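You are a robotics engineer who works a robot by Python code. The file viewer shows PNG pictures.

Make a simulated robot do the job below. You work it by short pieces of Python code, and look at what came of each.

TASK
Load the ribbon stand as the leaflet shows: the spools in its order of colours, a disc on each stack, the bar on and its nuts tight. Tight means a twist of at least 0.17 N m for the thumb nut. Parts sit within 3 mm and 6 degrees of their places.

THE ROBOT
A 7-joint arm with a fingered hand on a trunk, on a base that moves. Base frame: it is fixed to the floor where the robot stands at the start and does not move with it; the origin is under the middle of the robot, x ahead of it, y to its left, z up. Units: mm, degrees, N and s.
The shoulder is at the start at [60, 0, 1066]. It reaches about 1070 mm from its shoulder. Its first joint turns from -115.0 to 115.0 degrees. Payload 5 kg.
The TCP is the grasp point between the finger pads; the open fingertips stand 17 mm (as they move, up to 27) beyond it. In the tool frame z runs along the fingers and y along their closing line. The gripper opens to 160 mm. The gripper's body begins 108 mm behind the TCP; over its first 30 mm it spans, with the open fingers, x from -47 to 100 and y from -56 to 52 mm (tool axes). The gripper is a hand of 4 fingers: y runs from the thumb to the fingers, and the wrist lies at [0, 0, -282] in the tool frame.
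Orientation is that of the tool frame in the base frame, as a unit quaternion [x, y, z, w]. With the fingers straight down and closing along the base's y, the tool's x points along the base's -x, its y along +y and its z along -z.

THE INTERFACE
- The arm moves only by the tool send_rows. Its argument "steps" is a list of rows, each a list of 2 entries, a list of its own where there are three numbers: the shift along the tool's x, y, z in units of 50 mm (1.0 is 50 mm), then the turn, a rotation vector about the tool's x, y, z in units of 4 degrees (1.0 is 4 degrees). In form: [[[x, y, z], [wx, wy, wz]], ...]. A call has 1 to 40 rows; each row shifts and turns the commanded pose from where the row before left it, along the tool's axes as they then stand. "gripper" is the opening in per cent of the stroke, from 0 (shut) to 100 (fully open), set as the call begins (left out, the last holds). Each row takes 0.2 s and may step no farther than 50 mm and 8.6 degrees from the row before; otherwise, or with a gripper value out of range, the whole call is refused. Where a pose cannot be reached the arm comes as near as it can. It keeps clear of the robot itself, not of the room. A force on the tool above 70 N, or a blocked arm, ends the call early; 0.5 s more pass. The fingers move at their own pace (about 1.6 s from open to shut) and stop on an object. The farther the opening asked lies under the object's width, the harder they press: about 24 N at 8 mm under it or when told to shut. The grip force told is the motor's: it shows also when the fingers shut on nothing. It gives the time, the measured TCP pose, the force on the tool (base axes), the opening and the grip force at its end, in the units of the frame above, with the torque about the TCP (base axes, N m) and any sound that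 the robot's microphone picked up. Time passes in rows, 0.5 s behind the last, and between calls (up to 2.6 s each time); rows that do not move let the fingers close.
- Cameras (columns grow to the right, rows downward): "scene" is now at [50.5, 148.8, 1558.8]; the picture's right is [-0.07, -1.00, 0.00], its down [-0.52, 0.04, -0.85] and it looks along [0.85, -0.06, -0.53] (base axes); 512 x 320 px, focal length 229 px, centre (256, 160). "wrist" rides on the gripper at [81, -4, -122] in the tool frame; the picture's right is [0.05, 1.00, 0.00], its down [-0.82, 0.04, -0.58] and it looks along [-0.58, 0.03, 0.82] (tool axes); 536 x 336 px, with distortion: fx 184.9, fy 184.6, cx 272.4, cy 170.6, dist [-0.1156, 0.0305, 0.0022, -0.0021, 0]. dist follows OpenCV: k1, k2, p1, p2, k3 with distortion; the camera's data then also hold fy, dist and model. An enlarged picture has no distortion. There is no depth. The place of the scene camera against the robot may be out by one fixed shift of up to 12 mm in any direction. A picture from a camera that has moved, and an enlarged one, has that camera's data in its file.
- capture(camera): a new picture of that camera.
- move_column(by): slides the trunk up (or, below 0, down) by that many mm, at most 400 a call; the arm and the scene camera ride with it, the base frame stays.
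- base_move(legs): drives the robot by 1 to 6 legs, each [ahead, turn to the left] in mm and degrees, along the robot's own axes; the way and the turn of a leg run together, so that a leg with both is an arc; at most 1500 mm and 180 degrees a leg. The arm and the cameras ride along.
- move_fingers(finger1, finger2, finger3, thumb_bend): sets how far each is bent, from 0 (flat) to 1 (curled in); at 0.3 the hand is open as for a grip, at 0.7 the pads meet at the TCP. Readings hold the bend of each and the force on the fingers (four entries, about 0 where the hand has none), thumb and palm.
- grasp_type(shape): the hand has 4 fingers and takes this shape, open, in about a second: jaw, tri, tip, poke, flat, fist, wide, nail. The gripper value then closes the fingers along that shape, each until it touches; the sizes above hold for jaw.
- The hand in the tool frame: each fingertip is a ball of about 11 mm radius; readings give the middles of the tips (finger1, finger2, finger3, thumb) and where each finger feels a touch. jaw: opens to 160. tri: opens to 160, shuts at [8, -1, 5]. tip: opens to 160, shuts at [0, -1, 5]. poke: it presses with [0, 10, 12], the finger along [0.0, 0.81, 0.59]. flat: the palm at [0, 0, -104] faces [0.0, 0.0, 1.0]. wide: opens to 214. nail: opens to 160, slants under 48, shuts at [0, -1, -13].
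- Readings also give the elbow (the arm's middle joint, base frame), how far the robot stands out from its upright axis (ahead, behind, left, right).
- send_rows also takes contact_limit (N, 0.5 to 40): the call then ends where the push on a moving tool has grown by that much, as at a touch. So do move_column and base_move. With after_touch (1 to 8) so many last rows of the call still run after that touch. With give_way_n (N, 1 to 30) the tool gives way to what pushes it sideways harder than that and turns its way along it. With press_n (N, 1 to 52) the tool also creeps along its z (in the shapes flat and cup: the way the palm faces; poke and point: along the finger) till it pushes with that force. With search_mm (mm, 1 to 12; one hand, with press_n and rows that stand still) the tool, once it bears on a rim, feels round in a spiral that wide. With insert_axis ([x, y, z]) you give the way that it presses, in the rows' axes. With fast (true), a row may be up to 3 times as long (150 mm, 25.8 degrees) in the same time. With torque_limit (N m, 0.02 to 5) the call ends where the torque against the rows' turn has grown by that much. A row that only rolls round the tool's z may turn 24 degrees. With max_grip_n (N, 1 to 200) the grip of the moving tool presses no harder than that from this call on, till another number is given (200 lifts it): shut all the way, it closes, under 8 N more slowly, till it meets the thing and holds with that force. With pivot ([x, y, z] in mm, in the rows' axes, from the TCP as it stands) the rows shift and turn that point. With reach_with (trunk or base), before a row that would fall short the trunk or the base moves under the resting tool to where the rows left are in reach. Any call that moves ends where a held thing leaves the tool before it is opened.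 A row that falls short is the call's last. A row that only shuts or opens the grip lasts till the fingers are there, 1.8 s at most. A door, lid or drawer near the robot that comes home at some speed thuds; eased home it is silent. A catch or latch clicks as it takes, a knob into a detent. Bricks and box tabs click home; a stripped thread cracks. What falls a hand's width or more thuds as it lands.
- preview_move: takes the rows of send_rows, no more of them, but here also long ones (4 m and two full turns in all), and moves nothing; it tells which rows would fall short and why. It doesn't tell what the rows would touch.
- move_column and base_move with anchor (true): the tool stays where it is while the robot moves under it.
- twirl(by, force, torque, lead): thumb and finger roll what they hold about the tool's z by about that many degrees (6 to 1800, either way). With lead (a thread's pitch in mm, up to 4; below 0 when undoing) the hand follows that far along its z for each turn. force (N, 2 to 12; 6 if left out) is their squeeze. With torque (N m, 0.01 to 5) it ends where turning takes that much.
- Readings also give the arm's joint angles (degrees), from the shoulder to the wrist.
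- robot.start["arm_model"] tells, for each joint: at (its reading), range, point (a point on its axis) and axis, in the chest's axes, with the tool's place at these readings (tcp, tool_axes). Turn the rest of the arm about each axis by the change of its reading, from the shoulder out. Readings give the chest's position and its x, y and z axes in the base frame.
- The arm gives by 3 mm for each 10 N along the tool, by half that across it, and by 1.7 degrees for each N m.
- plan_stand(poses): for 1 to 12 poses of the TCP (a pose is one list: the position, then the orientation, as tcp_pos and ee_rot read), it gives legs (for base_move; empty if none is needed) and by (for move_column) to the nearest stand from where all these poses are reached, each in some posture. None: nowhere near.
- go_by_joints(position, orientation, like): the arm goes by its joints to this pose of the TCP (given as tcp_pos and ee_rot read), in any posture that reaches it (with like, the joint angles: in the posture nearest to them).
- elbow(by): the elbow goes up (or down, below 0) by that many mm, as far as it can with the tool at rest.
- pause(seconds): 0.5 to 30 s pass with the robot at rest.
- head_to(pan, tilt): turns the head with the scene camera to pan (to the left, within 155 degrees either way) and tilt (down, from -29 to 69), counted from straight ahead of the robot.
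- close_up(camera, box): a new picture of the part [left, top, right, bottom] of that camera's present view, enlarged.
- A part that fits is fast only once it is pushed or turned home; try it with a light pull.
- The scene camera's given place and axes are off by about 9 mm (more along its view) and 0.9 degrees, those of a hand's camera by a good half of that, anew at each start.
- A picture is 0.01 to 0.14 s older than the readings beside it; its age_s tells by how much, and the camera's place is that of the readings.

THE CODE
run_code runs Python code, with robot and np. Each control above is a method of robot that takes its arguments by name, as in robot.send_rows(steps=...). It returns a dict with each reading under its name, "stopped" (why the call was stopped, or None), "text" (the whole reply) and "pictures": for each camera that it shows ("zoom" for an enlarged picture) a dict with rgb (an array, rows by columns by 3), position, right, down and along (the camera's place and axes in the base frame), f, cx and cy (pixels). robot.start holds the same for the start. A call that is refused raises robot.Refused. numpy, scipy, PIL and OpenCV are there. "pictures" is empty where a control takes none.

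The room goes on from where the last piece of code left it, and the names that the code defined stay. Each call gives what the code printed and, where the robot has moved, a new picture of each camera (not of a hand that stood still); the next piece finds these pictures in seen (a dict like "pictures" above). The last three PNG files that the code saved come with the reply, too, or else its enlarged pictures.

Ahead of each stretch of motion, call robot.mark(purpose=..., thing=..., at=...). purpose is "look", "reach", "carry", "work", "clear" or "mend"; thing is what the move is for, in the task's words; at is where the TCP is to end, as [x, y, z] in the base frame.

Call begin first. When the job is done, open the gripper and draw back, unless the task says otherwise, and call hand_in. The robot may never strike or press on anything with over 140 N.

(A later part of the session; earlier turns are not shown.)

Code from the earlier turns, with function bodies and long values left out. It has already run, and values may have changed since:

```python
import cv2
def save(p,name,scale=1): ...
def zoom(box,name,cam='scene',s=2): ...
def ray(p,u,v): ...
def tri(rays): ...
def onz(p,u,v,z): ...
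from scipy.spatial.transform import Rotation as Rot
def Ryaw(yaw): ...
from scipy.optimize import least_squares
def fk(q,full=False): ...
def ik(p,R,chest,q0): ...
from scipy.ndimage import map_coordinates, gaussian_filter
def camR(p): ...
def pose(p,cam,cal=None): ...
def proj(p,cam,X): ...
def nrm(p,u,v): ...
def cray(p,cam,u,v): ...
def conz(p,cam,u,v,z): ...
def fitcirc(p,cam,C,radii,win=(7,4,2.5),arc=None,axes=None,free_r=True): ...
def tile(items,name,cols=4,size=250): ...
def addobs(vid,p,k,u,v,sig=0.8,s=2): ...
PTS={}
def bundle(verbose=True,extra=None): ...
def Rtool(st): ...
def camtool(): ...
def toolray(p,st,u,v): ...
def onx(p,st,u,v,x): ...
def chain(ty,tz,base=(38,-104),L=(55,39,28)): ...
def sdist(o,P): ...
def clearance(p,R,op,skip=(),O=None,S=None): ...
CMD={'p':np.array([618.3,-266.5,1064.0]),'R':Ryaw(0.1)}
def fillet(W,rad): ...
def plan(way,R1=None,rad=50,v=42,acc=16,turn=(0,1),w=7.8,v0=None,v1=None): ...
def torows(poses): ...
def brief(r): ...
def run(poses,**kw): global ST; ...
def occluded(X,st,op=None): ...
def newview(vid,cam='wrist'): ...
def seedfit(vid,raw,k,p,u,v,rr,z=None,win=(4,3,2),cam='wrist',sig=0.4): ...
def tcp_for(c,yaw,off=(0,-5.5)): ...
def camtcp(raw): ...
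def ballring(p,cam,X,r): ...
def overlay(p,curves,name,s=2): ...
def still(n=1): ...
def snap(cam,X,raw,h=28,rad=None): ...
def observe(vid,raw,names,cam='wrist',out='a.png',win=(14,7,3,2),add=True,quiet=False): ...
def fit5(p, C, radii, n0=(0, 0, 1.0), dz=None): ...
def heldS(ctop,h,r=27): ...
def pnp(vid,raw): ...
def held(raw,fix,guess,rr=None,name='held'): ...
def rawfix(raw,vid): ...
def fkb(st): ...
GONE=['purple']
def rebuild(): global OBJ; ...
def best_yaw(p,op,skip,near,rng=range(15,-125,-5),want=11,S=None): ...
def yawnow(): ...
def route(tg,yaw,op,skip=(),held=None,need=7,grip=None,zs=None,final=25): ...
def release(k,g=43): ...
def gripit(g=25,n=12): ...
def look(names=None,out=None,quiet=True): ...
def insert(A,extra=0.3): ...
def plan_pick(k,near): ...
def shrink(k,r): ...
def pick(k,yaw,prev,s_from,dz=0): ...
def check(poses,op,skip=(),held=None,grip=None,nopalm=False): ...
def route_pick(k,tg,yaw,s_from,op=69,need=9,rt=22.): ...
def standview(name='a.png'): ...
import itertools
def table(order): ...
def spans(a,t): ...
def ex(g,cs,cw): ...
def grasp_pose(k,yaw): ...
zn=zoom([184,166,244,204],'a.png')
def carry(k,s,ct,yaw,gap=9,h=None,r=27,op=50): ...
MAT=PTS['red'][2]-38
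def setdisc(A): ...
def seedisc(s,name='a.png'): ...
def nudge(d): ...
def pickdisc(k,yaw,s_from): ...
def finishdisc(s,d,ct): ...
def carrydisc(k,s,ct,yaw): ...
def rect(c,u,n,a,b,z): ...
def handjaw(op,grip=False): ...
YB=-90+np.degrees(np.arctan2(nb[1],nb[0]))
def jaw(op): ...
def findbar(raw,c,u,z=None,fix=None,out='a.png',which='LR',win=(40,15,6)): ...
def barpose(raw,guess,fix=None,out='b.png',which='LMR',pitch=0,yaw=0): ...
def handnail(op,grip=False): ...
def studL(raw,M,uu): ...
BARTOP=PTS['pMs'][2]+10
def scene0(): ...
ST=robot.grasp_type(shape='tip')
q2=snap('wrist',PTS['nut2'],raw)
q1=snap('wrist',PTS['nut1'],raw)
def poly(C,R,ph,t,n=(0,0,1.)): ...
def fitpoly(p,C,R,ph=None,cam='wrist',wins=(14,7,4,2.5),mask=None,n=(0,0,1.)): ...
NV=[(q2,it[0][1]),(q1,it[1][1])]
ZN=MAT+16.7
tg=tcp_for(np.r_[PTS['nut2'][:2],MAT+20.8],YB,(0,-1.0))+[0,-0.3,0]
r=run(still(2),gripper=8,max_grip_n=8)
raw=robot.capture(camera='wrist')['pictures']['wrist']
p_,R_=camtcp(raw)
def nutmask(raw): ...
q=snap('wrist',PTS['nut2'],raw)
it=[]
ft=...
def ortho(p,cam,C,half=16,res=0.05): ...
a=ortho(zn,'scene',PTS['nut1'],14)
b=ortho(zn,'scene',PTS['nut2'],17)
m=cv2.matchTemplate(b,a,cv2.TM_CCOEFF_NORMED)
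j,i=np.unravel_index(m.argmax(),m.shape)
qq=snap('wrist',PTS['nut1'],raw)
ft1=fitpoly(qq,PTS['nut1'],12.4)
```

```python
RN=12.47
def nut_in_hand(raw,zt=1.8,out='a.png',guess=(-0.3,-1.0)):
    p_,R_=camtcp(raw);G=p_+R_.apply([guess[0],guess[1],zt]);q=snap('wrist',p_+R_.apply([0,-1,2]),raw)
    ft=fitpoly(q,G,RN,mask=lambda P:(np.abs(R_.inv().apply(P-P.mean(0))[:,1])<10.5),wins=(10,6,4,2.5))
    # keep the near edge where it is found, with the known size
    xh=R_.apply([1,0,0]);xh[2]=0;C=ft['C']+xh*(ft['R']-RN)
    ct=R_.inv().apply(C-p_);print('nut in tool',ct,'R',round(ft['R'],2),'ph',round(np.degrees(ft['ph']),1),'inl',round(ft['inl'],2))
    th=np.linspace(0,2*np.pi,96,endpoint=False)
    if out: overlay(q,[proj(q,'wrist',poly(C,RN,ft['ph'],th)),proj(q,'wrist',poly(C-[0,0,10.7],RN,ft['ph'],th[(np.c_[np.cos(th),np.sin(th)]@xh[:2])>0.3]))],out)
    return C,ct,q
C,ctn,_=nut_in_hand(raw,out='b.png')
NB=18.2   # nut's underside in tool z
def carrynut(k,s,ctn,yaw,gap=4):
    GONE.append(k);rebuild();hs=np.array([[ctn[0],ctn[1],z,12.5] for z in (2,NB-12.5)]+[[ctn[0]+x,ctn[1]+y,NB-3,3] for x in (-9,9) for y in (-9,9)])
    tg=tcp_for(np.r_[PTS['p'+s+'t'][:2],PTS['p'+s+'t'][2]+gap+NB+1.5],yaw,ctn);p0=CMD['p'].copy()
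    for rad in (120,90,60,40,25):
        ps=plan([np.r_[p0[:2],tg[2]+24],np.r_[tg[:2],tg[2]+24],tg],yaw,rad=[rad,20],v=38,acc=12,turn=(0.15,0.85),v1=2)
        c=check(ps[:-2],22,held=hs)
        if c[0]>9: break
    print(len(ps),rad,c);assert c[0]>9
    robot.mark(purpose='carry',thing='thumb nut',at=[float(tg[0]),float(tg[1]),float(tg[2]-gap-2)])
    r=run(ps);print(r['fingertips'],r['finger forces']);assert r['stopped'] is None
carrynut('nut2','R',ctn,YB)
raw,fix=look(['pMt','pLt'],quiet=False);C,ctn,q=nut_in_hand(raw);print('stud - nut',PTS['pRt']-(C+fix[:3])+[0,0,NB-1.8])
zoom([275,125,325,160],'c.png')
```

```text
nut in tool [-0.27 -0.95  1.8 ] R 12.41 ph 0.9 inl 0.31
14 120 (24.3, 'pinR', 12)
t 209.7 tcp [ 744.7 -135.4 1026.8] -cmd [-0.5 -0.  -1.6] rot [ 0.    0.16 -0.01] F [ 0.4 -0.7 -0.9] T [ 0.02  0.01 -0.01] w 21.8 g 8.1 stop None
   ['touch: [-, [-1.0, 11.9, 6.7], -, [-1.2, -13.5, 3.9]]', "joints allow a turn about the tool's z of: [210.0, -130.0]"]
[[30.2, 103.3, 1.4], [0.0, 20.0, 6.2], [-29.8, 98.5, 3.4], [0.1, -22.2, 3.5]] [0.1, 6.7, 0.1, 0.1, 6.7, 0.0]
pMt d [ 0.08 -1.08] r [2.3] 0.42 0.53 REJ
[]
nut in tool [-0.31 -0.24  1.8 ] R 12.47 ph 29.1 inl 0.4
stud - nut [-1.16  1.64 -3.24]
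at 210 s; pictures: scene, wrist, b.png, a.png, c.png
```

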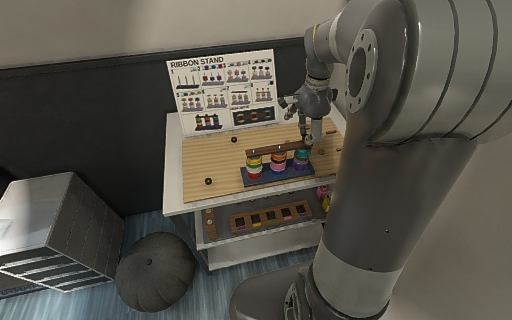

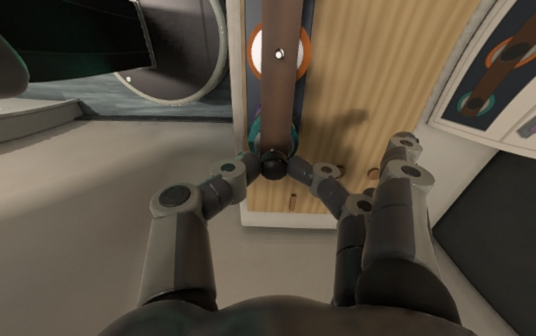

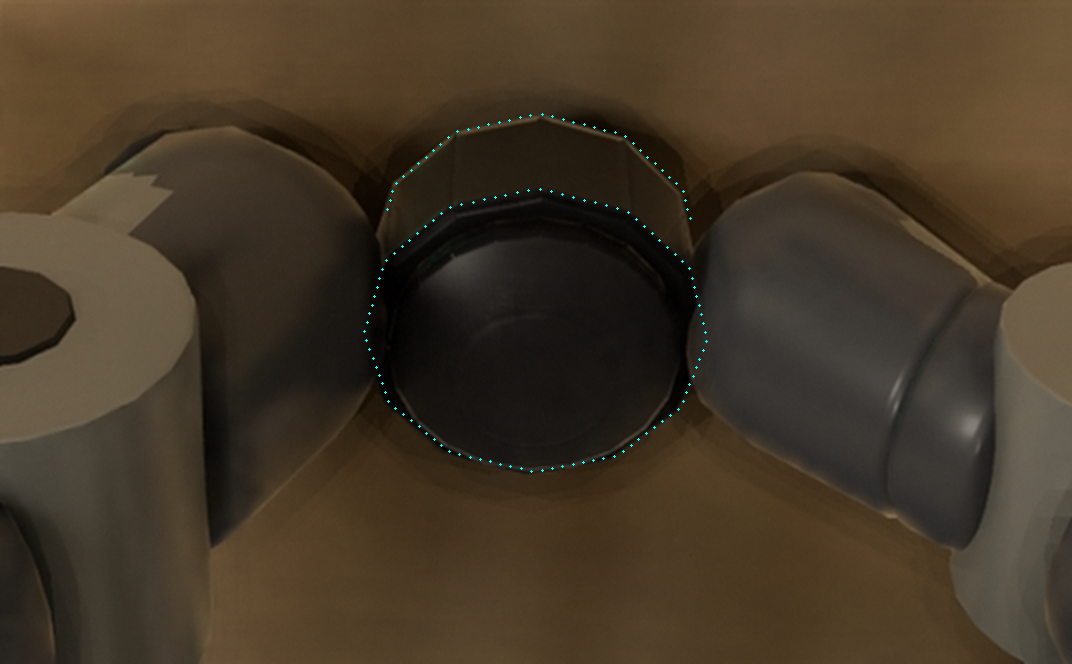

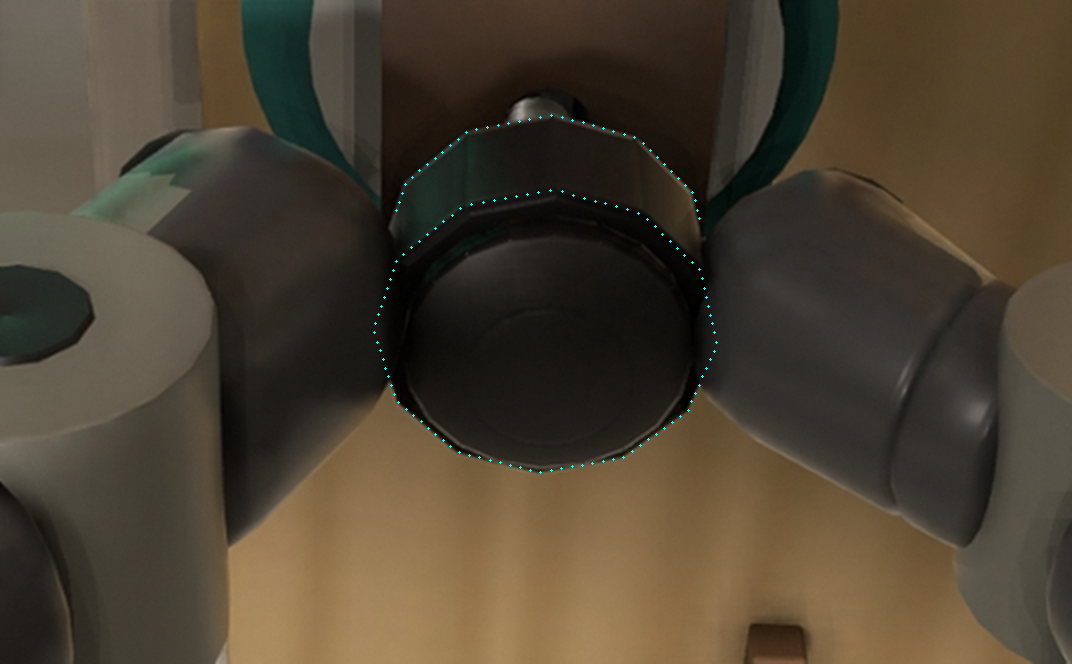

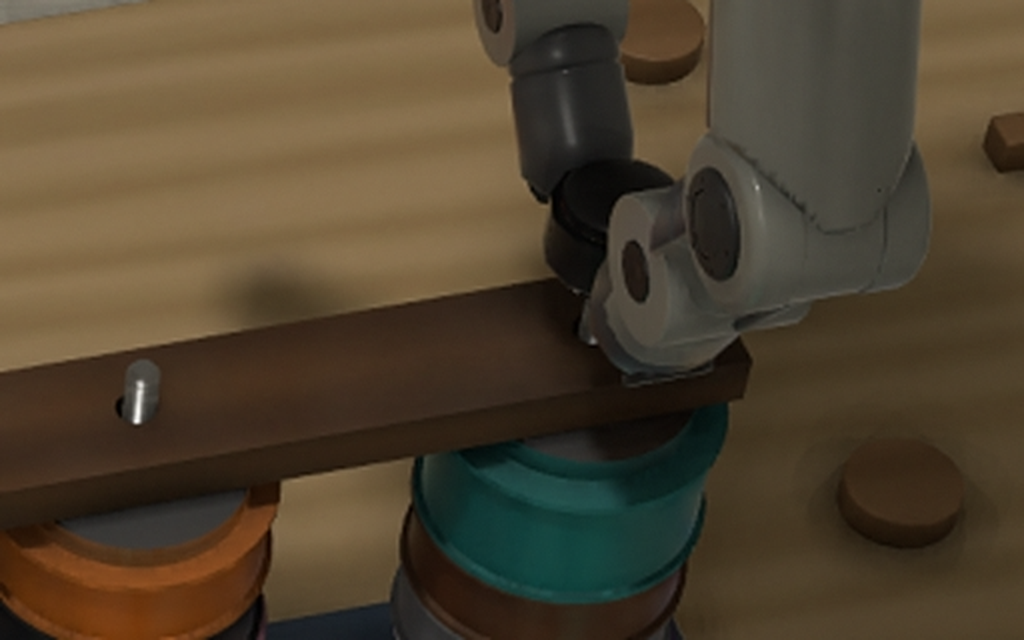

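```python
def studtip(raw,s):
    G=PTS['p'+s+'t'];p=snap('wrist',G,raw);best=None
    if p is None: return None
    for dx,dy in itertools.product((0,-1,1,-2,2),(0,-1,1,-2,2)):
        ft=fitcirc(p,'wrist',G+[dx,dy,0],[2.0],win=(6,4),free_r=False);ft=fitcirc(p,'wrist',ft['C'],[2.0],win=(3,2));sc=ft['inl']-abs(ft['r'][0]-2)*2
        if best is None or sc>best[0]: best=(sc,ft)
        if sc>0.9: break
    return p,best[1],s
it=studtip(raw,'M');ft=it[1];print(ft['C'],ft['r'],ft['inl']);err=PTS['pMt']-ft['C'];print('view error',err)
dn=PTS['pRt']-(C+err);print('stud - nut',dn[:2]);tile([it],'a.png',cols=1,size=300)
q['fix']=np.r_[err,0,0,0];t=np.linspace(0,6.28,40)
overlay(q,[proj(q,'wrist',np.r_[PTS['pRt'][:2],0]+np.c_[3*np.cos(t),3*np.sin(t),z+0*t]) for z in (BARTOP,)],'b.png')
```

```text
[ 746.4   -52.37 1004.76] [2.03] 1.0
view error [-0.16  1.9   0.  ]
stud - nut [-1.   -0.26]
at 210 s; pictures: a.png, b.png
```

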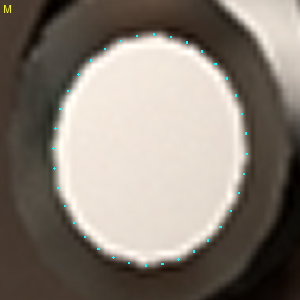

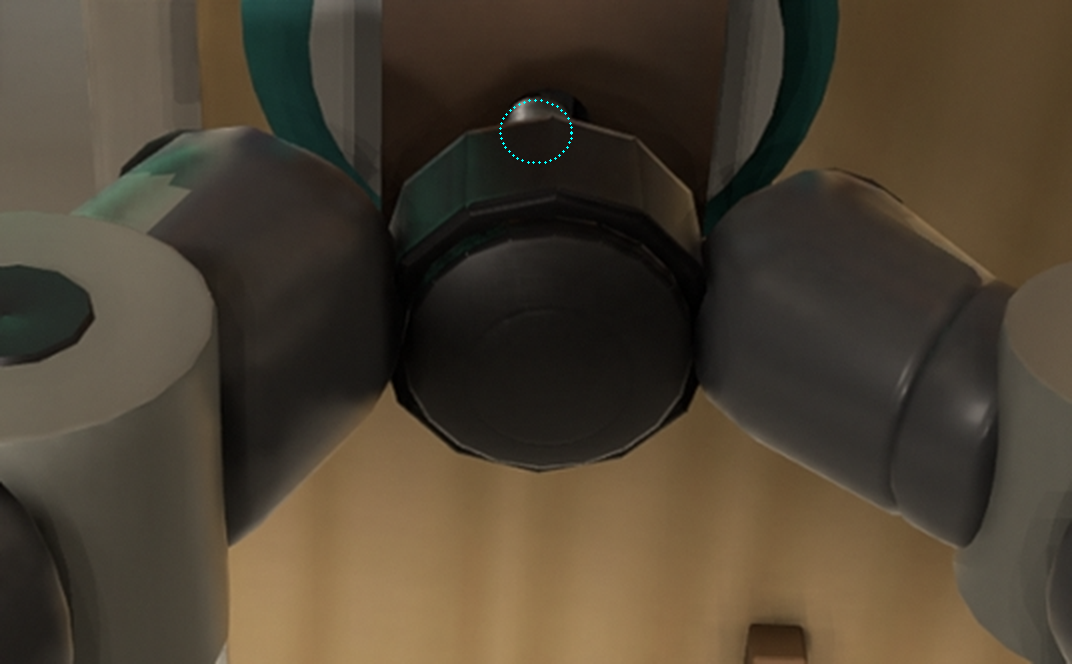

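```python
p0=CMD['p']+[-0.8,-0.25,0];z0=camtcp(raw)[0][2]
r=run([(p0-[0,0,z],CMD['R']) for z in (1,2.5,4,5.5,7,8.5,10)],contact_limit=3);print(r['fingertips'],r['finger forces'])
raw=robot.capture(camera='wrist')['pictures']['wrist'];C,ct2,q=nut_in_hand(raw);it=studtip(raw,'M');err=PTS['pMt']-it[1]['C']
print('stud - nut',PTS['pRt']-(C+err)+[0,0,NB-1.8],camtcp(raw)[0],fkb(ST)[0],it[1]['r'])
```

```text
t 211.9 tcp [ 744.8 -135.6 1017.7] -cmd [ 0.4  0.  -0.7] rot [ 0.    0.16 -0.01] F [-0.5  1.6 -0.7] T [ 0.   -0.01 -0.02] w 21.8 g 7.9 stop stopped in row 7: the force on the tool changed by as much as was asked; the commanded pose now lies on the row's line, as far along as the tool got
   ['touch: [-, [0.1, 12.2, 6.1], -, [0.5, -12.9, 4.2]]', "joints allow a turn about the tool's z of: [210.0, -130.0]", "stopped in row 7: the force on the tool changed by as much as was asked; the commanded pose now lies on the row's line, as far along as the tool got"]
[[30.2, 103.3, 1.4], [0.0, 20.0, 6.2], [-29.8, 98.5, 3.4], [0.1, -22.2, 3.5]] [0.0, 7.2, 0.0, 0.0, 7.2, 0.0]
nut in tool [ 0.15 -0.5   1.8 ] R 12.53 ph 28.9 inl 0.35
stud - nut [-0.07 -0.75  7.37] [ 745.43 -134.54 1015.54] [ 744.43 -135.6  1016.47] [2.02]
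at 212 s; pictures: scene, wrist, a.png
```

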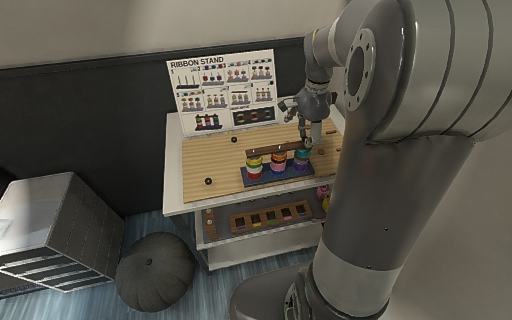

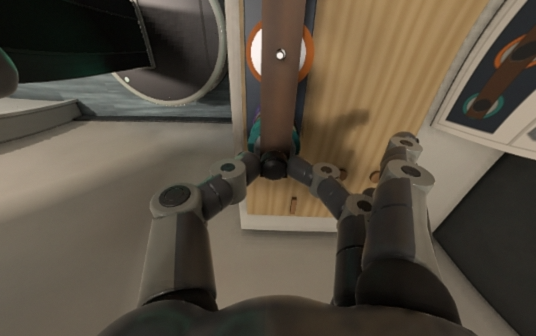

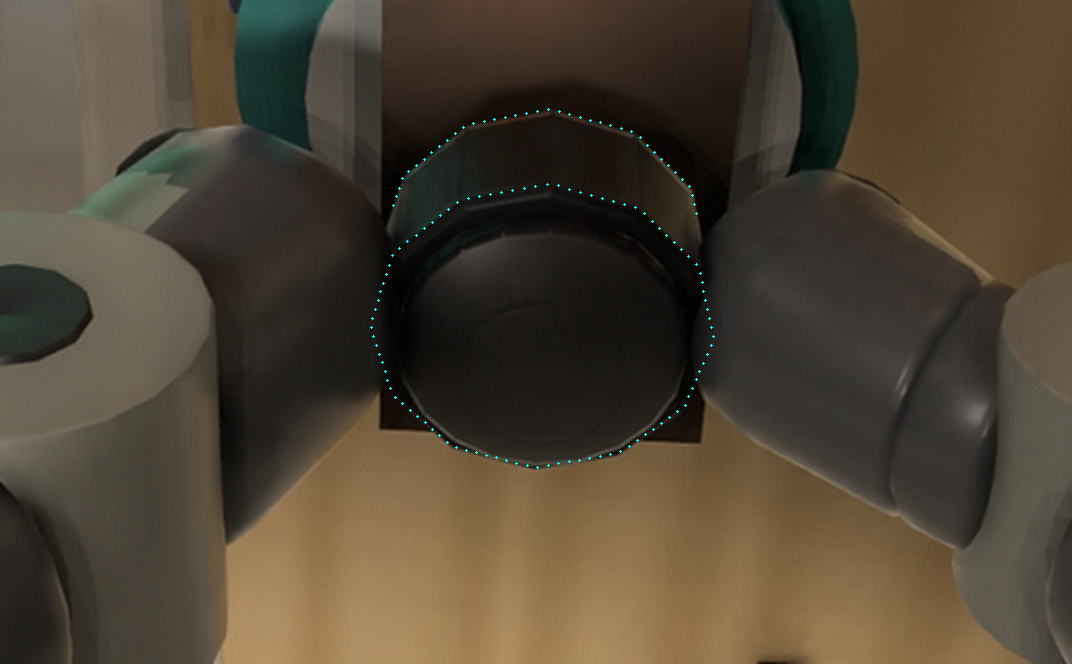

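```python
robot.mark(purpose='work',thing='thumb nut',at=[744.5,-135.6,1012.])
r=robot.twirl(by=360,force=6,torque=0.22,lead=1.0);ST=r;print(r['text'])
raw=robot.capture(camera='wrist')['pictures']['wrist'];print(camtcp(raw)[0],fkb(ST)[0]);it=studtip(raw,'M');err=PTS['pMt']-it[1]['C'];print(err)
def nutheight(raw,s,err,zg,out='a.png'):
    # the nut's axis is the stud's: its outline gives its height
    G=np.r_[PTS['p'+s+'t'][:2],zg];q=snap('wrist',G,raw);q['fix']=np.r_[err,0,0,0];p_,R_=camtcp(raw)
    ft=fitpoly(q,G,RN,mask=lambda P:(np.abs(R_.inv().apply(P-P.mean(0))[:,1])<10.5),wins=(22,10,5,2.5))
    o,d=cray(q,'wrist',*ft['uv']);t=((G-o)[:2]@d[:2])/(d[:2]@d[:2]);X=o+t*d
    print('rim z',round(X[2],2),'gap to bar',round(X[2]-16.4-BARTOP,2),'side',(X-G)[:2],'R',round(ft['R'],2),'ph',round(np.degrees(ft['ph']),1),round(ft['inl'],2))
    if out: overlay(q,ft['rings'],out)
    return X[2]
nutheight(raw,'R',err,1013.5);zoom([275,128,325,163],'c.png')
```

```text
clock: 231.2
tcp_pos: [743.9, -133.7, 1015.3]
ee_rot: [-0.701, 0.714, 0.001, 0.001]
wrist_force: [0.2, -0.7, -0.8]
mean force: [0.02, -0.01, 0.27]
wrist_torque: [-0.01, -0.03, 0.02]
gripper_width: 31.8
gripper_force: 0.1
shape: tip
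bend: [0.02, 0.62, 0.03, 0.62]
finger forces: [0.1, 0.1, 0.0, 0.0, 0.0, 0.1]
fingertips: [[30.1, 122.6, -13.8], [0.7, 27.1, 6.1], [-29.9, 122.4, -12.5], [-0.4, -28.8, 4.3]]
joint angles: [-2.9, 8.8, -22.3, 109.2, -16.6, 73.9, 139.7]
elbow: [398.5, -11.7, 1440.4]
trunk travel left (down, up): [-675.0, 315.0]
robot x, y, heading: [239.7, 1.4, -0.0]
stands out: [582.0, 302.0, 345.0, 345.0]
chest position: [242.4, 0.1, 1065.9]
chest axes: [[1.0, 0.0025, -0.0001], [-0.0025, 1.0, 0.0], [0.0001, 0.0, 1.0]]
head pan, tilt: [-14.1, 49.9]
fingers rolled: 360.0
strokes: 3
[ 745.6  -135.86 1014.21] [ 744.58 -135.2  1015.53]
[-1.03  1.01  0.  ]
rim z 1013.1 gap to bar 3.17 side [0.01 0.  ] R 12.37 ph 4.3 0.39
at 231 s; pictures: scene, wrist, a.png, c.png
```

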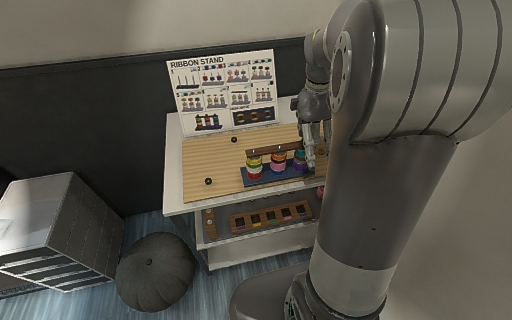

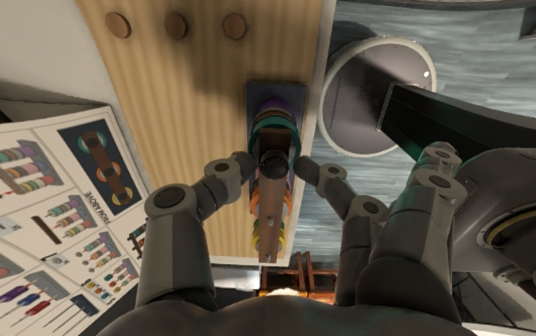

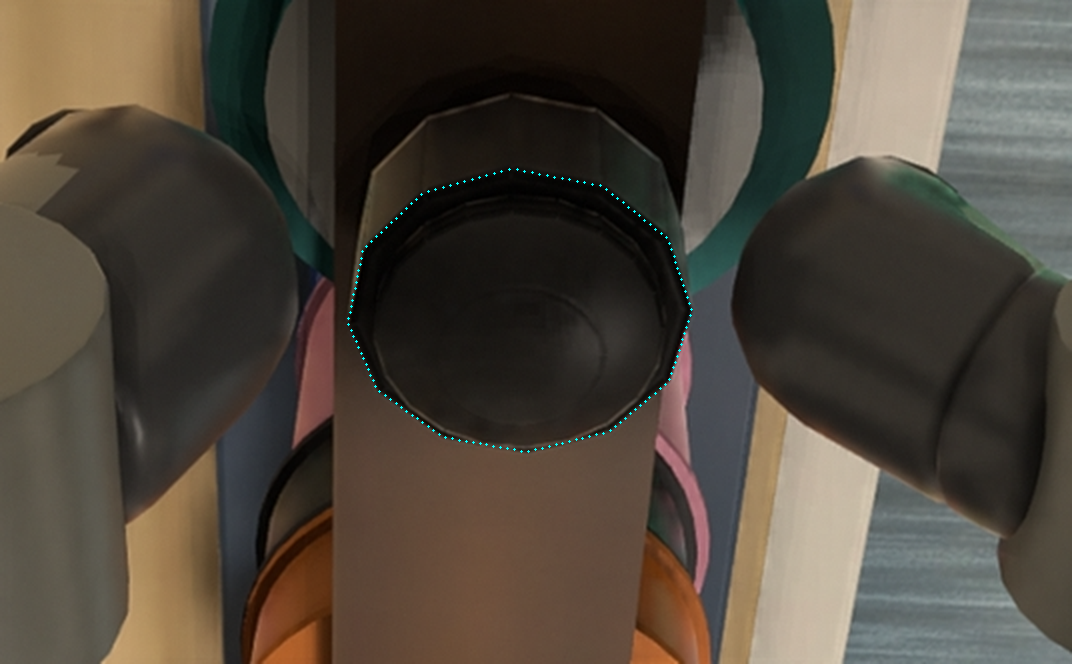

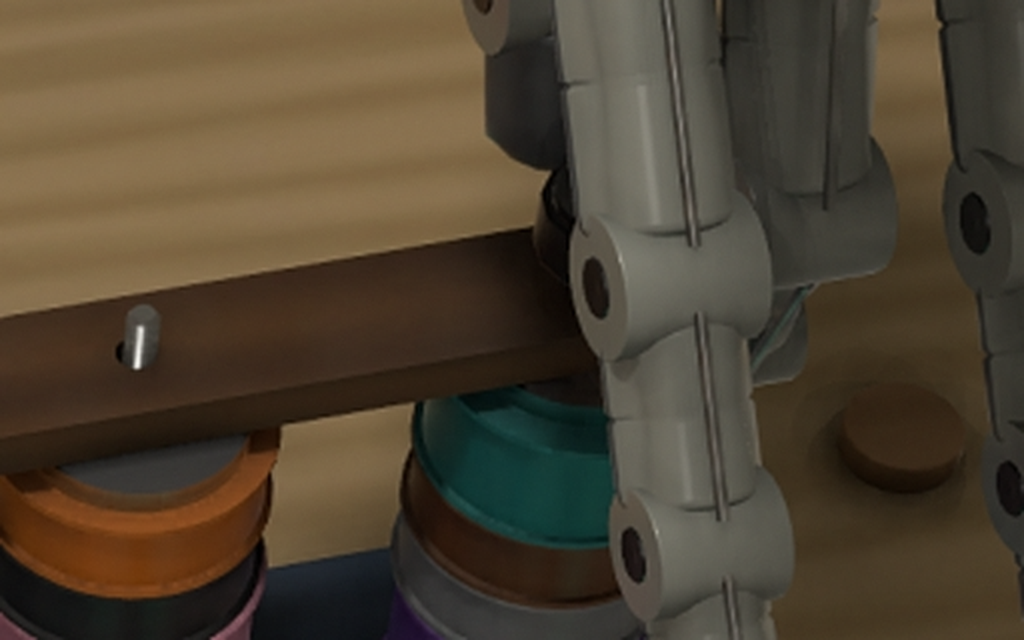

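```python
CMD['p']=np.array([744.4,-135.6,1016.6]);CMD['R']=Ryaw(-271.29);YAW=[-271.29]
def rollposes(y1,step=23.5):
    y0=YAW[0];n=int(np.ceil(abs(y1-y0)/step));ease=abs(y1-y0)>60
    if ease:
        n=int(np.ceil(abs(y1-y0)/step+1));w=np.r_[0.5,np.ones(n-2),0.5];ys=y0+(y1-y0)*np.cumsum(w)/w.sum()
    else: ys=np.linspace(y0,y1,n+1)[1:]
    return [(CMD['p'].copy(),Ryaw(y)) for y in ys]
_torows=torows
def torows(poses):
    rows=_torows(poses)
    return [[[0.0 if abs(v)<1e-7 else v for v in a],[0.0 if abs(v)<1e-7 else v for v in b]] for a,b in rows]
def roll(y1,pre=0,step=23.5,**kw):
    r=run(still(pre)+rollposes(y1,step),**kw);YAW[0]=y1
    if r['stopped']:
        ym=np.degrees(np.arctan2(*Rot.from_quat(r['ee_rot']).apply([0,1,0])[[1,0]]))-90;ym+=360*np.round((y1-ym)/360)
        YAW[0]=ym;CMD['R']=Ryaw(ym)
    print('   yaw',round(YAW[0],1),'J',r['joint angles'],'ff',r['finger forces'],'tips',r['fingertips']);return r
print(robot.preview_move(steps=torows(rollposes(-40)))['text'])
r=roll(-40)
r=robot.move_fingers(finger1=0,finger2=0.8,finger3=0,thumb_bend=0.8);ST=r;brief(r);print(r['bend'],r['fingertips'],r['finger forces'])
```

```text
every row is in reach
fingertips at the last pose, as now bent (base frame): [[800.0, -22.0, 1030.0], [761.0, -115.0, 1010.0], [845.0, -61.0, 1028.0], [725.0, -158.0, 1012.0]]
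t 234.0 tcp [ 743.7 -135.6 1015.4] -cmd [-0.7  0.  -1.2] rot [-0.01 -0.36  0.38] F [0.5 0.2 0.1] T [ 0.    0.   -0.01] w 31.9 g 0.0 stop None
   ["joints allow a turn about the tool's z of: [260.0, -80.0]"]
   yaw -40 J [14.2, 7.9, -3.6, 109.5, -19.7, 73.3, -88.8] ff [0.0, 0.0, 0.1, 0.0, 0.0, 0.1] tips [[30.3, 122.2, -13.4], [0.7, 27.1, 6.1], [-29.9, 122.4, -12.5], [-0.4, -28.8, 4.3]]
t 235.2 tcp [ 742.6 -136.5 1015.5] -cmd [-1.8 -0.9 -1.1] rot [ 0.1  -0.4   0.12] F [-1.3 -2.3 -0.6] T [ 0.06 -0.06 -0.01] w 127.1 g 5.1 stop None
   ['mean force: [-1.11, -1.24, -0.02]', 'touch: [-, [-0.4, 13.9, 6.4], -, [0.2, -11.2, 2.1]]']
[0.07, 0.64, 0.07, 0.64] [[29.8, 117.0, -7.1], [0.5, 22.9, 6.1], [-30.1, 118.0, -8.0], [-0.9, -21.1, 3.0]] [0.0, 4.2, 0.1, 0.0, 6.6, 0.0]
at 235 s; pictures: scene, wrist
```

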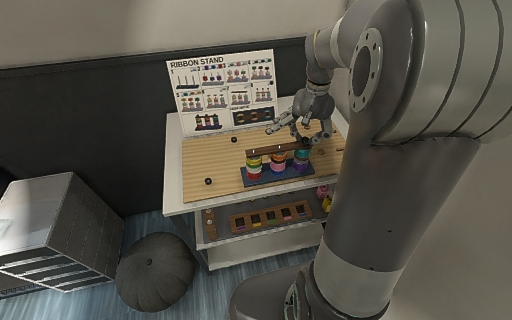

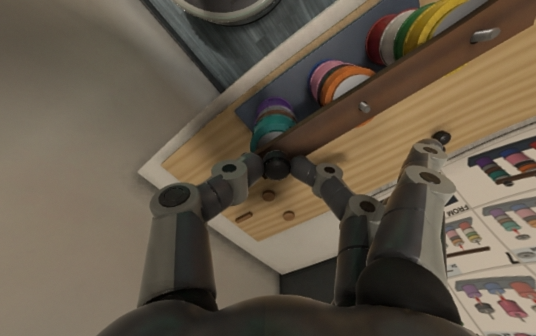

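```python
r=roll(-270,torque_limit=0.12)
raw=robot.capture(camera='wrist')['pictures']['wrist'];it=studtip(raw,'M');err=PTS['pMt']-it[1]['C'];print(err,it[1]['inl']);nutheight(raw,'R',err,1012.5)
```

```text
t 237.9 tcp [ 746.  -134.7 1014.9] -cmd [ 1.6  0.9 -1.7] rot [ 0.24 -0.08  0.16] F [ 3.8 -0.6 -0.3] T [0.01 0.06 0.03] w 126.3 g 6.0 stop None
   ['touch: [-, [-0.9, 14.1, 6.6], -, [0.4, -10.8, 1.6]]', "joints allow a turn about the tool's z of: [30.0, -310.0]"]
   yaw -270 J [-2.8, 9.0, -22.1, 109.1, -16.7, 73.9, 138.5] ff [0.1, 3.7, 0.1, 0.0, 7.3, 0.0] tips [[29.8, 117.0, -7.1], [0.5, 22.9, 6.1], [-30.2, 116.7, -7.3], [-0.9, -21.1, 3.0]]
[-0.69 -0.39  0.  ] 0.9305555555555556
rim z 1012.29 gap to bar 2.35 side [-0.21 -0.01] R 12.47 ph 20.8 0.47
at 238 s; pictures: scene, wrist, a.png
```

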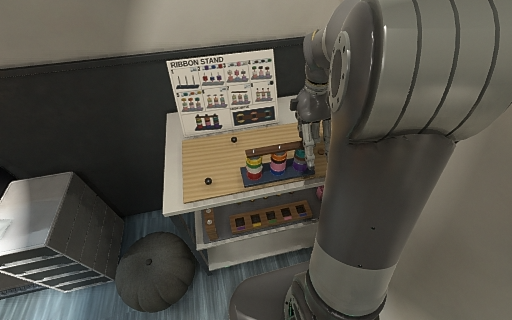

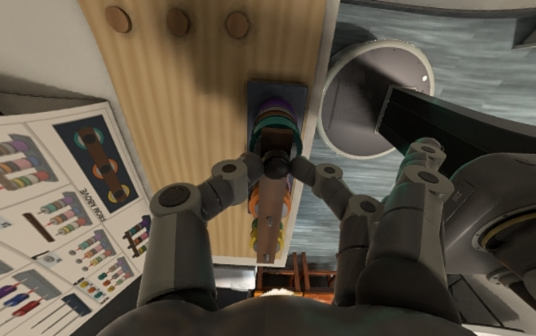

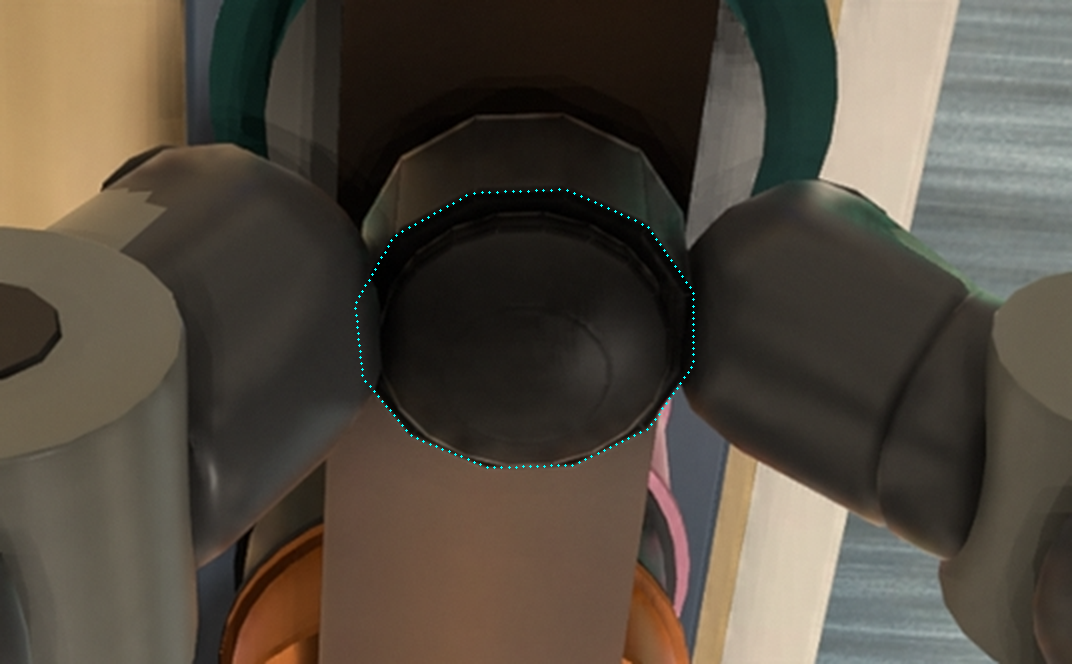

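```python
def back(y0,dz=0,dxy=(0,0),g=21):
    ps=[(CMD['p']+[dxy[0],dxy[1],dz],CMD['R'])] if (dz or any(dxy)) else []
    sv=CMD['p'].copy();pre=still(1)+ps
    if ps: CMD['p']=ps[0][0]
    ps=pre+rollposes(y0);CMD['p']=sv
    r=run(ps,gripper=g);YAW[0]=y0;return r
def stroke(s,y0=-40,y1=-270,dz=0,ref='M',zg=1011.5):
    back(y0,dz)
    r=roll(y1,pre=2,gripper=10,max_grip_n=6,torque_limit=0.09)
    return r
for dz in (-1.0,-0.6,0):
    r=stroke('R',dz=dz)
    raw=robot.capture(camera='wrist')['pictures']['wrist'];err=np.zeros(3)
    if YAW[0]<-255:
        it=studtip(raw,'M');err=PTS['pMt']-it[1]['C'];print(err,it[1]['inl'])
    nutheight(raw,'R',err,1011.)
    if r['stopped'] or np.linalg.norm(r['wrist_force'])>6 or abs(r['wrist_torque'][2])>0.08: break
```

```text
t 241.8 tcp [ 743.7 -135.3 1013.9] -cmd [-0.7  0.3 -1.7] rot [ 0.1  -0.4   0.38] F [ 0.1 -0.5  0. ] T [-0.02  0.01  0.01] w 34.7 g 0.1 stop None
   ["joints allow a turn about the tool's z of: [260.0, -80.0]"]
t 245.8 tcp [ 744.2 -135.3 1013.6] -cmd [-0.2  0.3 -2. ] rot [ 0.   -0.32 -0.  ] F [-0.2  0.8 -0.6] T [-0.01  0.01 -0.03] w 22.5 g 5.6 stop None
   ['touch: [-, [1.6, 13.2, 6.1], -, [-1.4, -12.1, 3.8]]', "joints allow a turn about the tool's z of: [30.0, -310.0]"]
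   yaw -270 J [-3.0, 8.7, -22.3, 109.5, -16.6, 73.3, 139.0] ff [0.1, 5.1, 0.1, 0.1, 4.4, 0.0] tips [[30.3, 96.9, 3.4], [-0.2, 21.4, 6.0], [-30.7, 94.7, 3.5], [0.1, -23.7, 4.2]]
[-1.46 -0.38  0.  ] 0.9305555555555556
rim z 1011.29 gap to bar 1.35 side [-0.16 -0.01] R 12.55 ph 3.5 0.36
t 249.6 tcp [ 744.1 -134.9 1014.4] -cmd [-0.3  0.7 -0.6] rot [-0.19 -0.18  0.48] F [-0.5 -0.8  0.6] T [ 0.   -0.03 -0.02] w 33.4 g 0.1 stop None
   ["joints allow a turn about the tool's z of: [260.0, -80.0]"]
t 253.4 tcp [ 745.2 -135.6 1013.1] -cmd [ 0.8  0.  -1.9] rot [-0.08 -0.24 -0.32] F [-0.2  0.3 -0.1] T [-0.02  0.03 -0.02] w 22.4 g 6.5 stop None
   ['touch: [-, [0.4, 11.7, 6.0], -, [0.0, -12.6, 3.9]]', "joints allow a turn about the tool's z of: [30.0, -310.0]"]
   yaw -270 J [-3.2, 8.6, -22.5, 109.6, -16.7, 73.2, 139.3] ff [0.1, 5.0, 0.1, 0.0, 5.3, 0.0] tips [[30.6, 95.3, 4.9], [0.0, 21.4, 5.3], [-29.9, 97.5, 3.8], [-0.1, -23.2, 4.5]]
[-0.97 -0.69  0.  ] 0.9166666666666666
rim z 1010.48 gap to bar 0.54 side [-0.34 -0.01] R 12.57 ph 16.7 0.4
t 257.2 tcp [ 743.7 -135.6 1013.4] -cmd [-0.7  0.  -1.6] rot [-0.01 -0.36  0.38] F [ 0.1 -0.4 -0.1] T [-0.01  0.04 -0.03] w 32.9 g 0.0 stop None
   ["joints allow a turn about the tool's z of: [260.0, -80.0]"]
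t 260.8 tcp [ 744.3 -135.8 1013.9] -cmd [-0.1 -0.2 -1.1] rot [ 0.08 -0.08 -0.16] F [0.6 1.8 0.4] T [-0.02  0.05 -0.01] w 23.2 g 5.8 stop None
   ['touch: [-, [-0.5, 12.1, 5.9], -, [0.5, -12.9, 3.9]]', "joints allow a turn about the tool's z of: [30.0, -310.0]"]
   yaw -270 J [-3.2, 8.8, -22.6, 109.6, -16.4, 73.4, 138.9] ff [0.0, 4.1, 0.1, 0.0, 5.0, 0.0] tips [[29.3, 95.7, 4.5], [-0.4, 21.5, 6.2], [-30.1, 96.1, 4.3], [0.3, -23.4, 3.4]]
[-0.51  1.48  0.  ] 0.9166666666666666
rim z 1011.02 gap to bar 1.08 side [-0.42 -0.01] R 12.32 ph 27.9 0.42
at 261 s; pictures: scene, wrist, a.png
```

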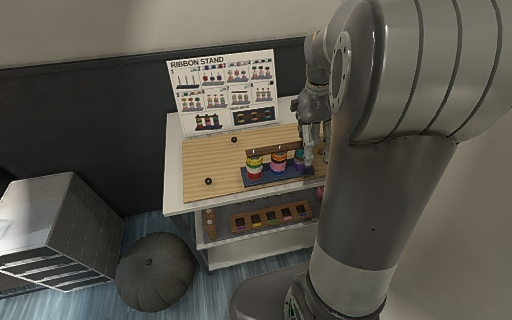

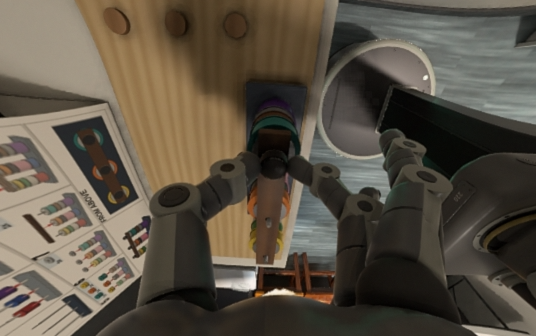

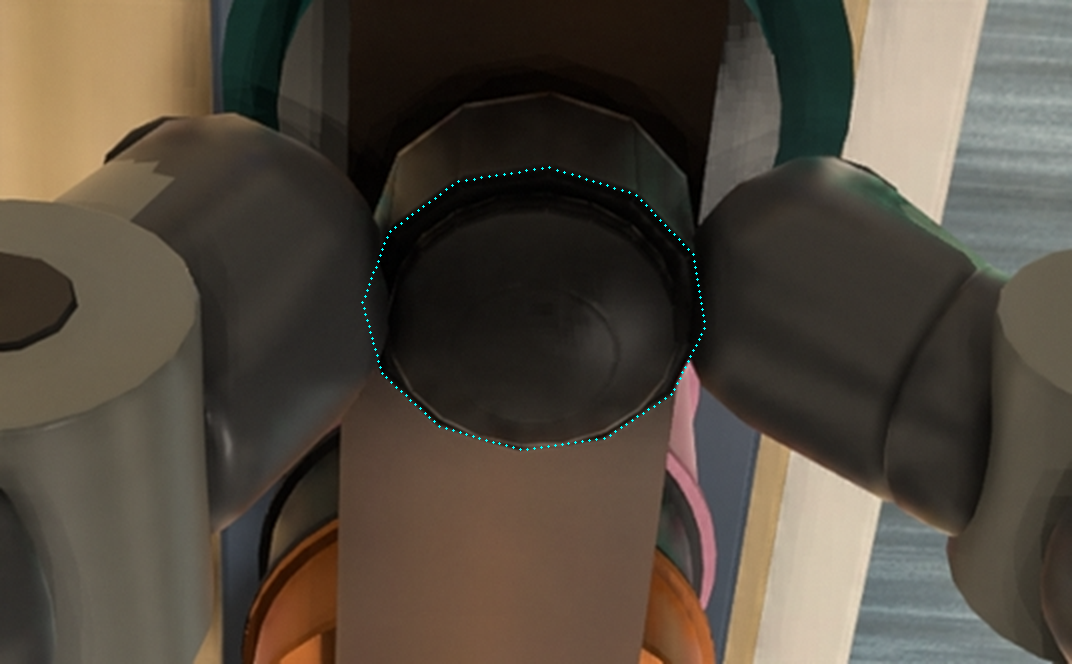

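```python
def camfix(raw,ss):
    obs=[]
    for s in ss:
        it=studtip(raw,s)
        if it and it[1]['inl']>0.75 and abs(it[1]['r'][0]-2)<0.2: obs.append((s,it[0],it[1]['uv']))
    def f(x):
        res=[x/[.8,.8,.8,.08,.08,.08]]
        for s,p,uv in obs: res.append((proj(dict(p,fix=x),'wrist',PTS['p'+s+'t'])[0]-uv)/0.6)
        return np.concatenate(res)
    x=least_squares(f,np.zeros(6)).x;print('fix from',[o[0] for o in obs],x);return x
for i in range(3):
    r=stroke('R')
    raw=robot.capture(camera='wrist')['pictures']['wrist'];fx=camfix(raw,'ML');nutheight(raw,'R',fx[:3],1010.2)
    if r['stopped'] or np.linalg.norm(r['wrist_force'])>6 or abs(r['wrist_torque'][2])>0.08: break
```

```text
t 264.7 tcp [ 744.2 -136.8 1013.6] -cmd [-0.2 -1.2 -1.4] rot [ 0.24 -0.33  0.48] F [-0.4  0.   0.2] T [0.01 0.03 0.  ] w 32.6 g 0.0 stop None
   ["joints allow a turn about the tool's z of: [260.0, -80.0]"]
t 268.5 tcp [ 744.  -135.3 1014.5] -cmd [-0.4  0.3 -0.5] rot [ 0.16 -0.16 -0.08] F [-0.9 -0.1 -0.3] T [0.05 0.04 0.07] w 21.7 g 6.0 stop None
   ['touch: [-, [0.0, 12.1, 6.0], -, [0.4, -11.6, 4.0]]', "joints allow a turn about the tool's z of: [30.0, -310.0]"]
   yaw -270 J [-3.3, 8.9, -22.7, 109.4, -16.4, 73.6, 138.6] ff [0.0, 5.6, 0.0, 0.1, 4.5, 0.1] tips [[30.3, 102.8, 1.0], [-0.2, 21.1, 6.6], [-29.9, 98.2, 4.4], [-0.4, -23.0, 4.0]]
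fix from ['M'] [-0.57  0.67  0.87  0.04  0.01  0.02]
rim z 1009.18 gap to bar -0.76 side [0.01 0.  ] R 12.46 ph 23.9 0.38
t 272.3 tcp [ 744.  -135.7 1014.1] -cmd [-0.4 -0.1 -0.9] rot [-0.16 -0.43  0.74] F [ 0.3 -1.1  0. ] T [ 0.   -0.02  0.03] w 32.7 g 0.0 stop None
   ["joints allow a turn about the tool's z of: [260.0, -80.0]"]
t 275.8 tcp [ 743.8 -135.1 1014.2] -cmd [-0.6  0.5 -0.8] rot [ 0.08  0.08 -0.  ] F [-0.4 -1.1 -0.1] T [-0.01 -0.01  0.06] w 22.0 g 5.8 stop None
   ['touch: [-, [0.1, 11.7, 5.8], -, [0.3, -13.3, 4.2]]', "joints allow a turn about the tool's z of: [30.0, -310.0]"]
   yaw -270 J [-3.4, 8.9, -22.8, 109.3, -16.7, 73.7, 138.6] ff [0.1, 5.5, 0.1, 0.1, 5.2, 0.0] tips [[30.7, 106.8, -0.1], [-0.2, 19.8, 6.4], [-29.6, 99.6, 2.5], [0.0, -22.9, 4.2]]
fix from ['M', 'L'] [-0.78  0.13  0.24  0.02  0.02  0.08]
rim z 1009.14 gap to bar -0.8 side [-0.3  -0.01] R 12.52 ph 20.6 0.38
t 279.7 tcp [ 744.2 -134.4 1015.5] -cmd [-0.2  1.2  0.5] rot [ 0.21 -0.44  0.48] F [-0.3 -0.5  0. ] T [-0.02 -0.03  0.01] w 33.0 g 0.0 stop None
   ["joints allow a turn about the tool's z of: [260.0, -80.0]"]
t 283.6 tcp [ 743.7 -137.4 1014. ] -cmd [-0.7 -1.8 -1. ] rot [ 0.   -0.16 -0.  ] F [-0.8 -3.   0.8] T [-0.01  0.05  0.05] w 22.3 g 6.1 stop None
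   ['touch: [-, [0.7, 13.5, 6.4], -, [-1.5, -12.4, 3.8]]', "joints allow a turn about the tool's z of: [30.0, -310.0]"]
   yaw -270 J [-3.4, 8.8, -22.8, 109.5, -16.6, 73.3, 138.7] ff [0.0, 5.5, 0.1, 0.0, 4.5, 0.0] tips [[29.4, 99.2, 3.2], [-1.2, 21.5, 6.2], [-28.9, 93.4, 4.2], [-0.4, -22.9, 3.5]]
fix from ['M', 'L'] [-1.17 -0.36 -0.43 -0.02  0.03  0.05]
rim z 1009.6 gap to bar -0.34 side [0.06 0.  ] R 12.52 ph 19.0 0.46
at 284 s; pictures: scene, wrist, a.png
```

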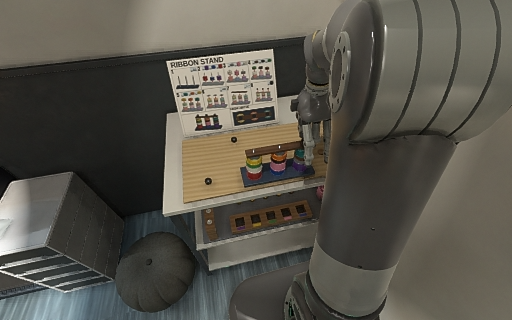

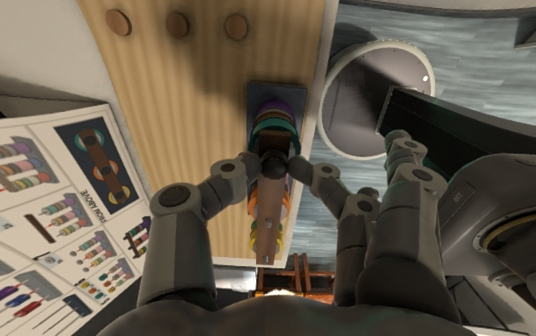

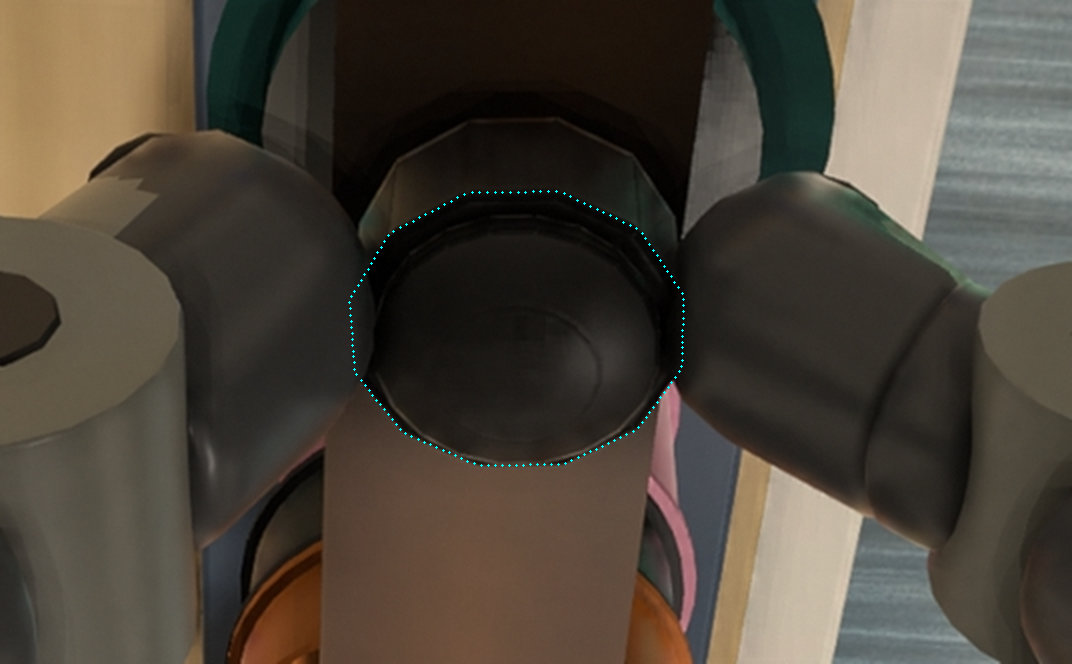

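```python
y0=-240
ps_=still(1)+[(CMD['p']+[0,0,dz],Ryaw(y)) for dz,y in zip((-.4,-1,-1.8,-2.5),np.linspace(YAW[0],y0,5)[1:])]
r=run(ps_,gripper=21);YAW[0]=y0
r=run(still(5),gripper=0,max_grip_n=26);print(r['finger forces'],r['fingertips'])
raw=robot.capture(camera='wrist')['pictures']['wrist'];nutheight(raw,'R',np.zeros(3),1009.3)
```

```text
t 285.9 tcp [ 745.  -136.1 1011.8] -cmd [ 0.6 -0.5 -0.7] rot [-0.06 -0.1   0.1 ] F [0.5 0.  0.6] T [-0.02  0.    0.01] w 33.0 g 0.1 stop None
   ["joints allow a turn about the tool's z of: [60.0, -280.0]"]
t 288.1 tcp [ 744.5 -136.1 1011.4] -cmd [ 0.1 -0.5 -1.1] rot [-0.08  0.31 -0.41] F [-1.1  0.8 -0.5] T [-0.1   0.26 -0.15] w 21.2 g 23.6 stop None
   ['mean force: [-0.71, 0.23, -0.14]', 'touch: [-, [4.6, 17.1, 14.7], -, [0.0, -12.5, 3.7]]', "joints allow a turn about the tool's z of: [60.0, -280.0]"]
[0.0, 19.8, 0.0, 0.1, 20.0, 0.0] [[29.6, 94.8, 3.5], [0.4, 19.8, 6.3], [-29.9, 96.0, 4.4], [-0.2, -21.3, 2.6]]
rim z 1010.31 gap to bar 0.38 side [-0.54 -0.35] R 12.56 ph 19.7 0.4
at 288 s; pictures: scene, wrist, a.png
```

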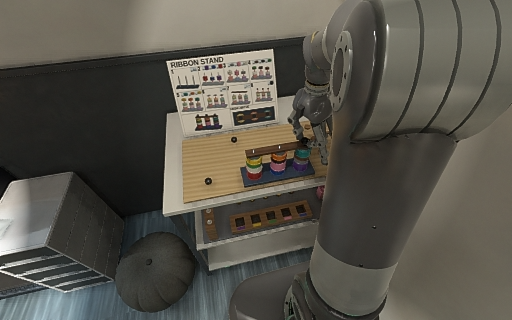

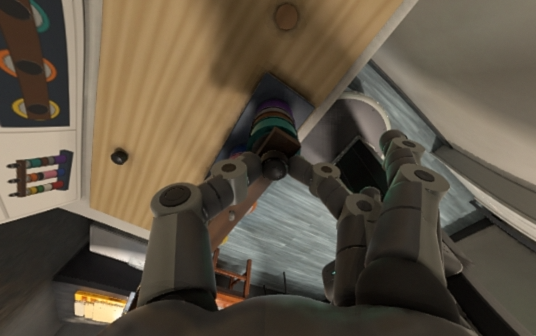

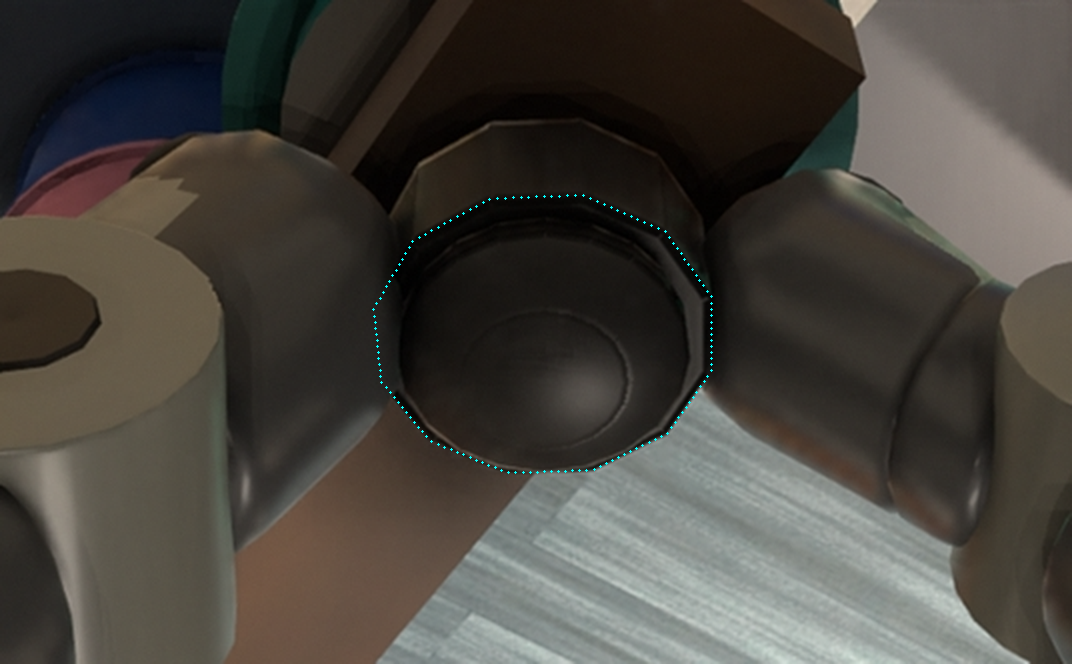

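```python
def see(s,zg=1009.3,out='a.png'):
    raw=robot.capture(camera='wrist')['pictures']['wrist'];return nutheight(raw,s,np.zeros(3),zg,out)
r=roll(-252,step=3,torque_limit=0.36);see('R')
```

```text
t 289.2 tcp [ 743.4 -134.9 1012.4] -cmd [-1.   0.7 -0.1] rot [ 0.03 -0.16  0.39] F [-0.5  0.1  0.3] T [-0.06  0.07  0.16] w 20.9 g 24.2 stop None
   ['touch: [-, [0.5, 12.1, 5.7], -, [-0.3, -12.6, 3.4]]', "joints allow a turn about the tool's z of: [50.0, -300.0]"]
   yaw -252 J [-2.0, 8.8, -21.2, 109.8, -16.6, 72.8, 121.0] ff [0.0, 21.7, 0.2, 0.1, 22.0, 0.0] tips [[30.2, 93.8, 4.9], [0.4, 18.8, 5.7], [-29.9, 93.8, 4.6], [-0.2, -21.3, 2.6]]
rim z 1010.2 gap to bar 0.26 side [-0.16 -0.06] R 12.62 ph 12.0 0.38
at 289 s; pictures: scene, wrist, a.png
```

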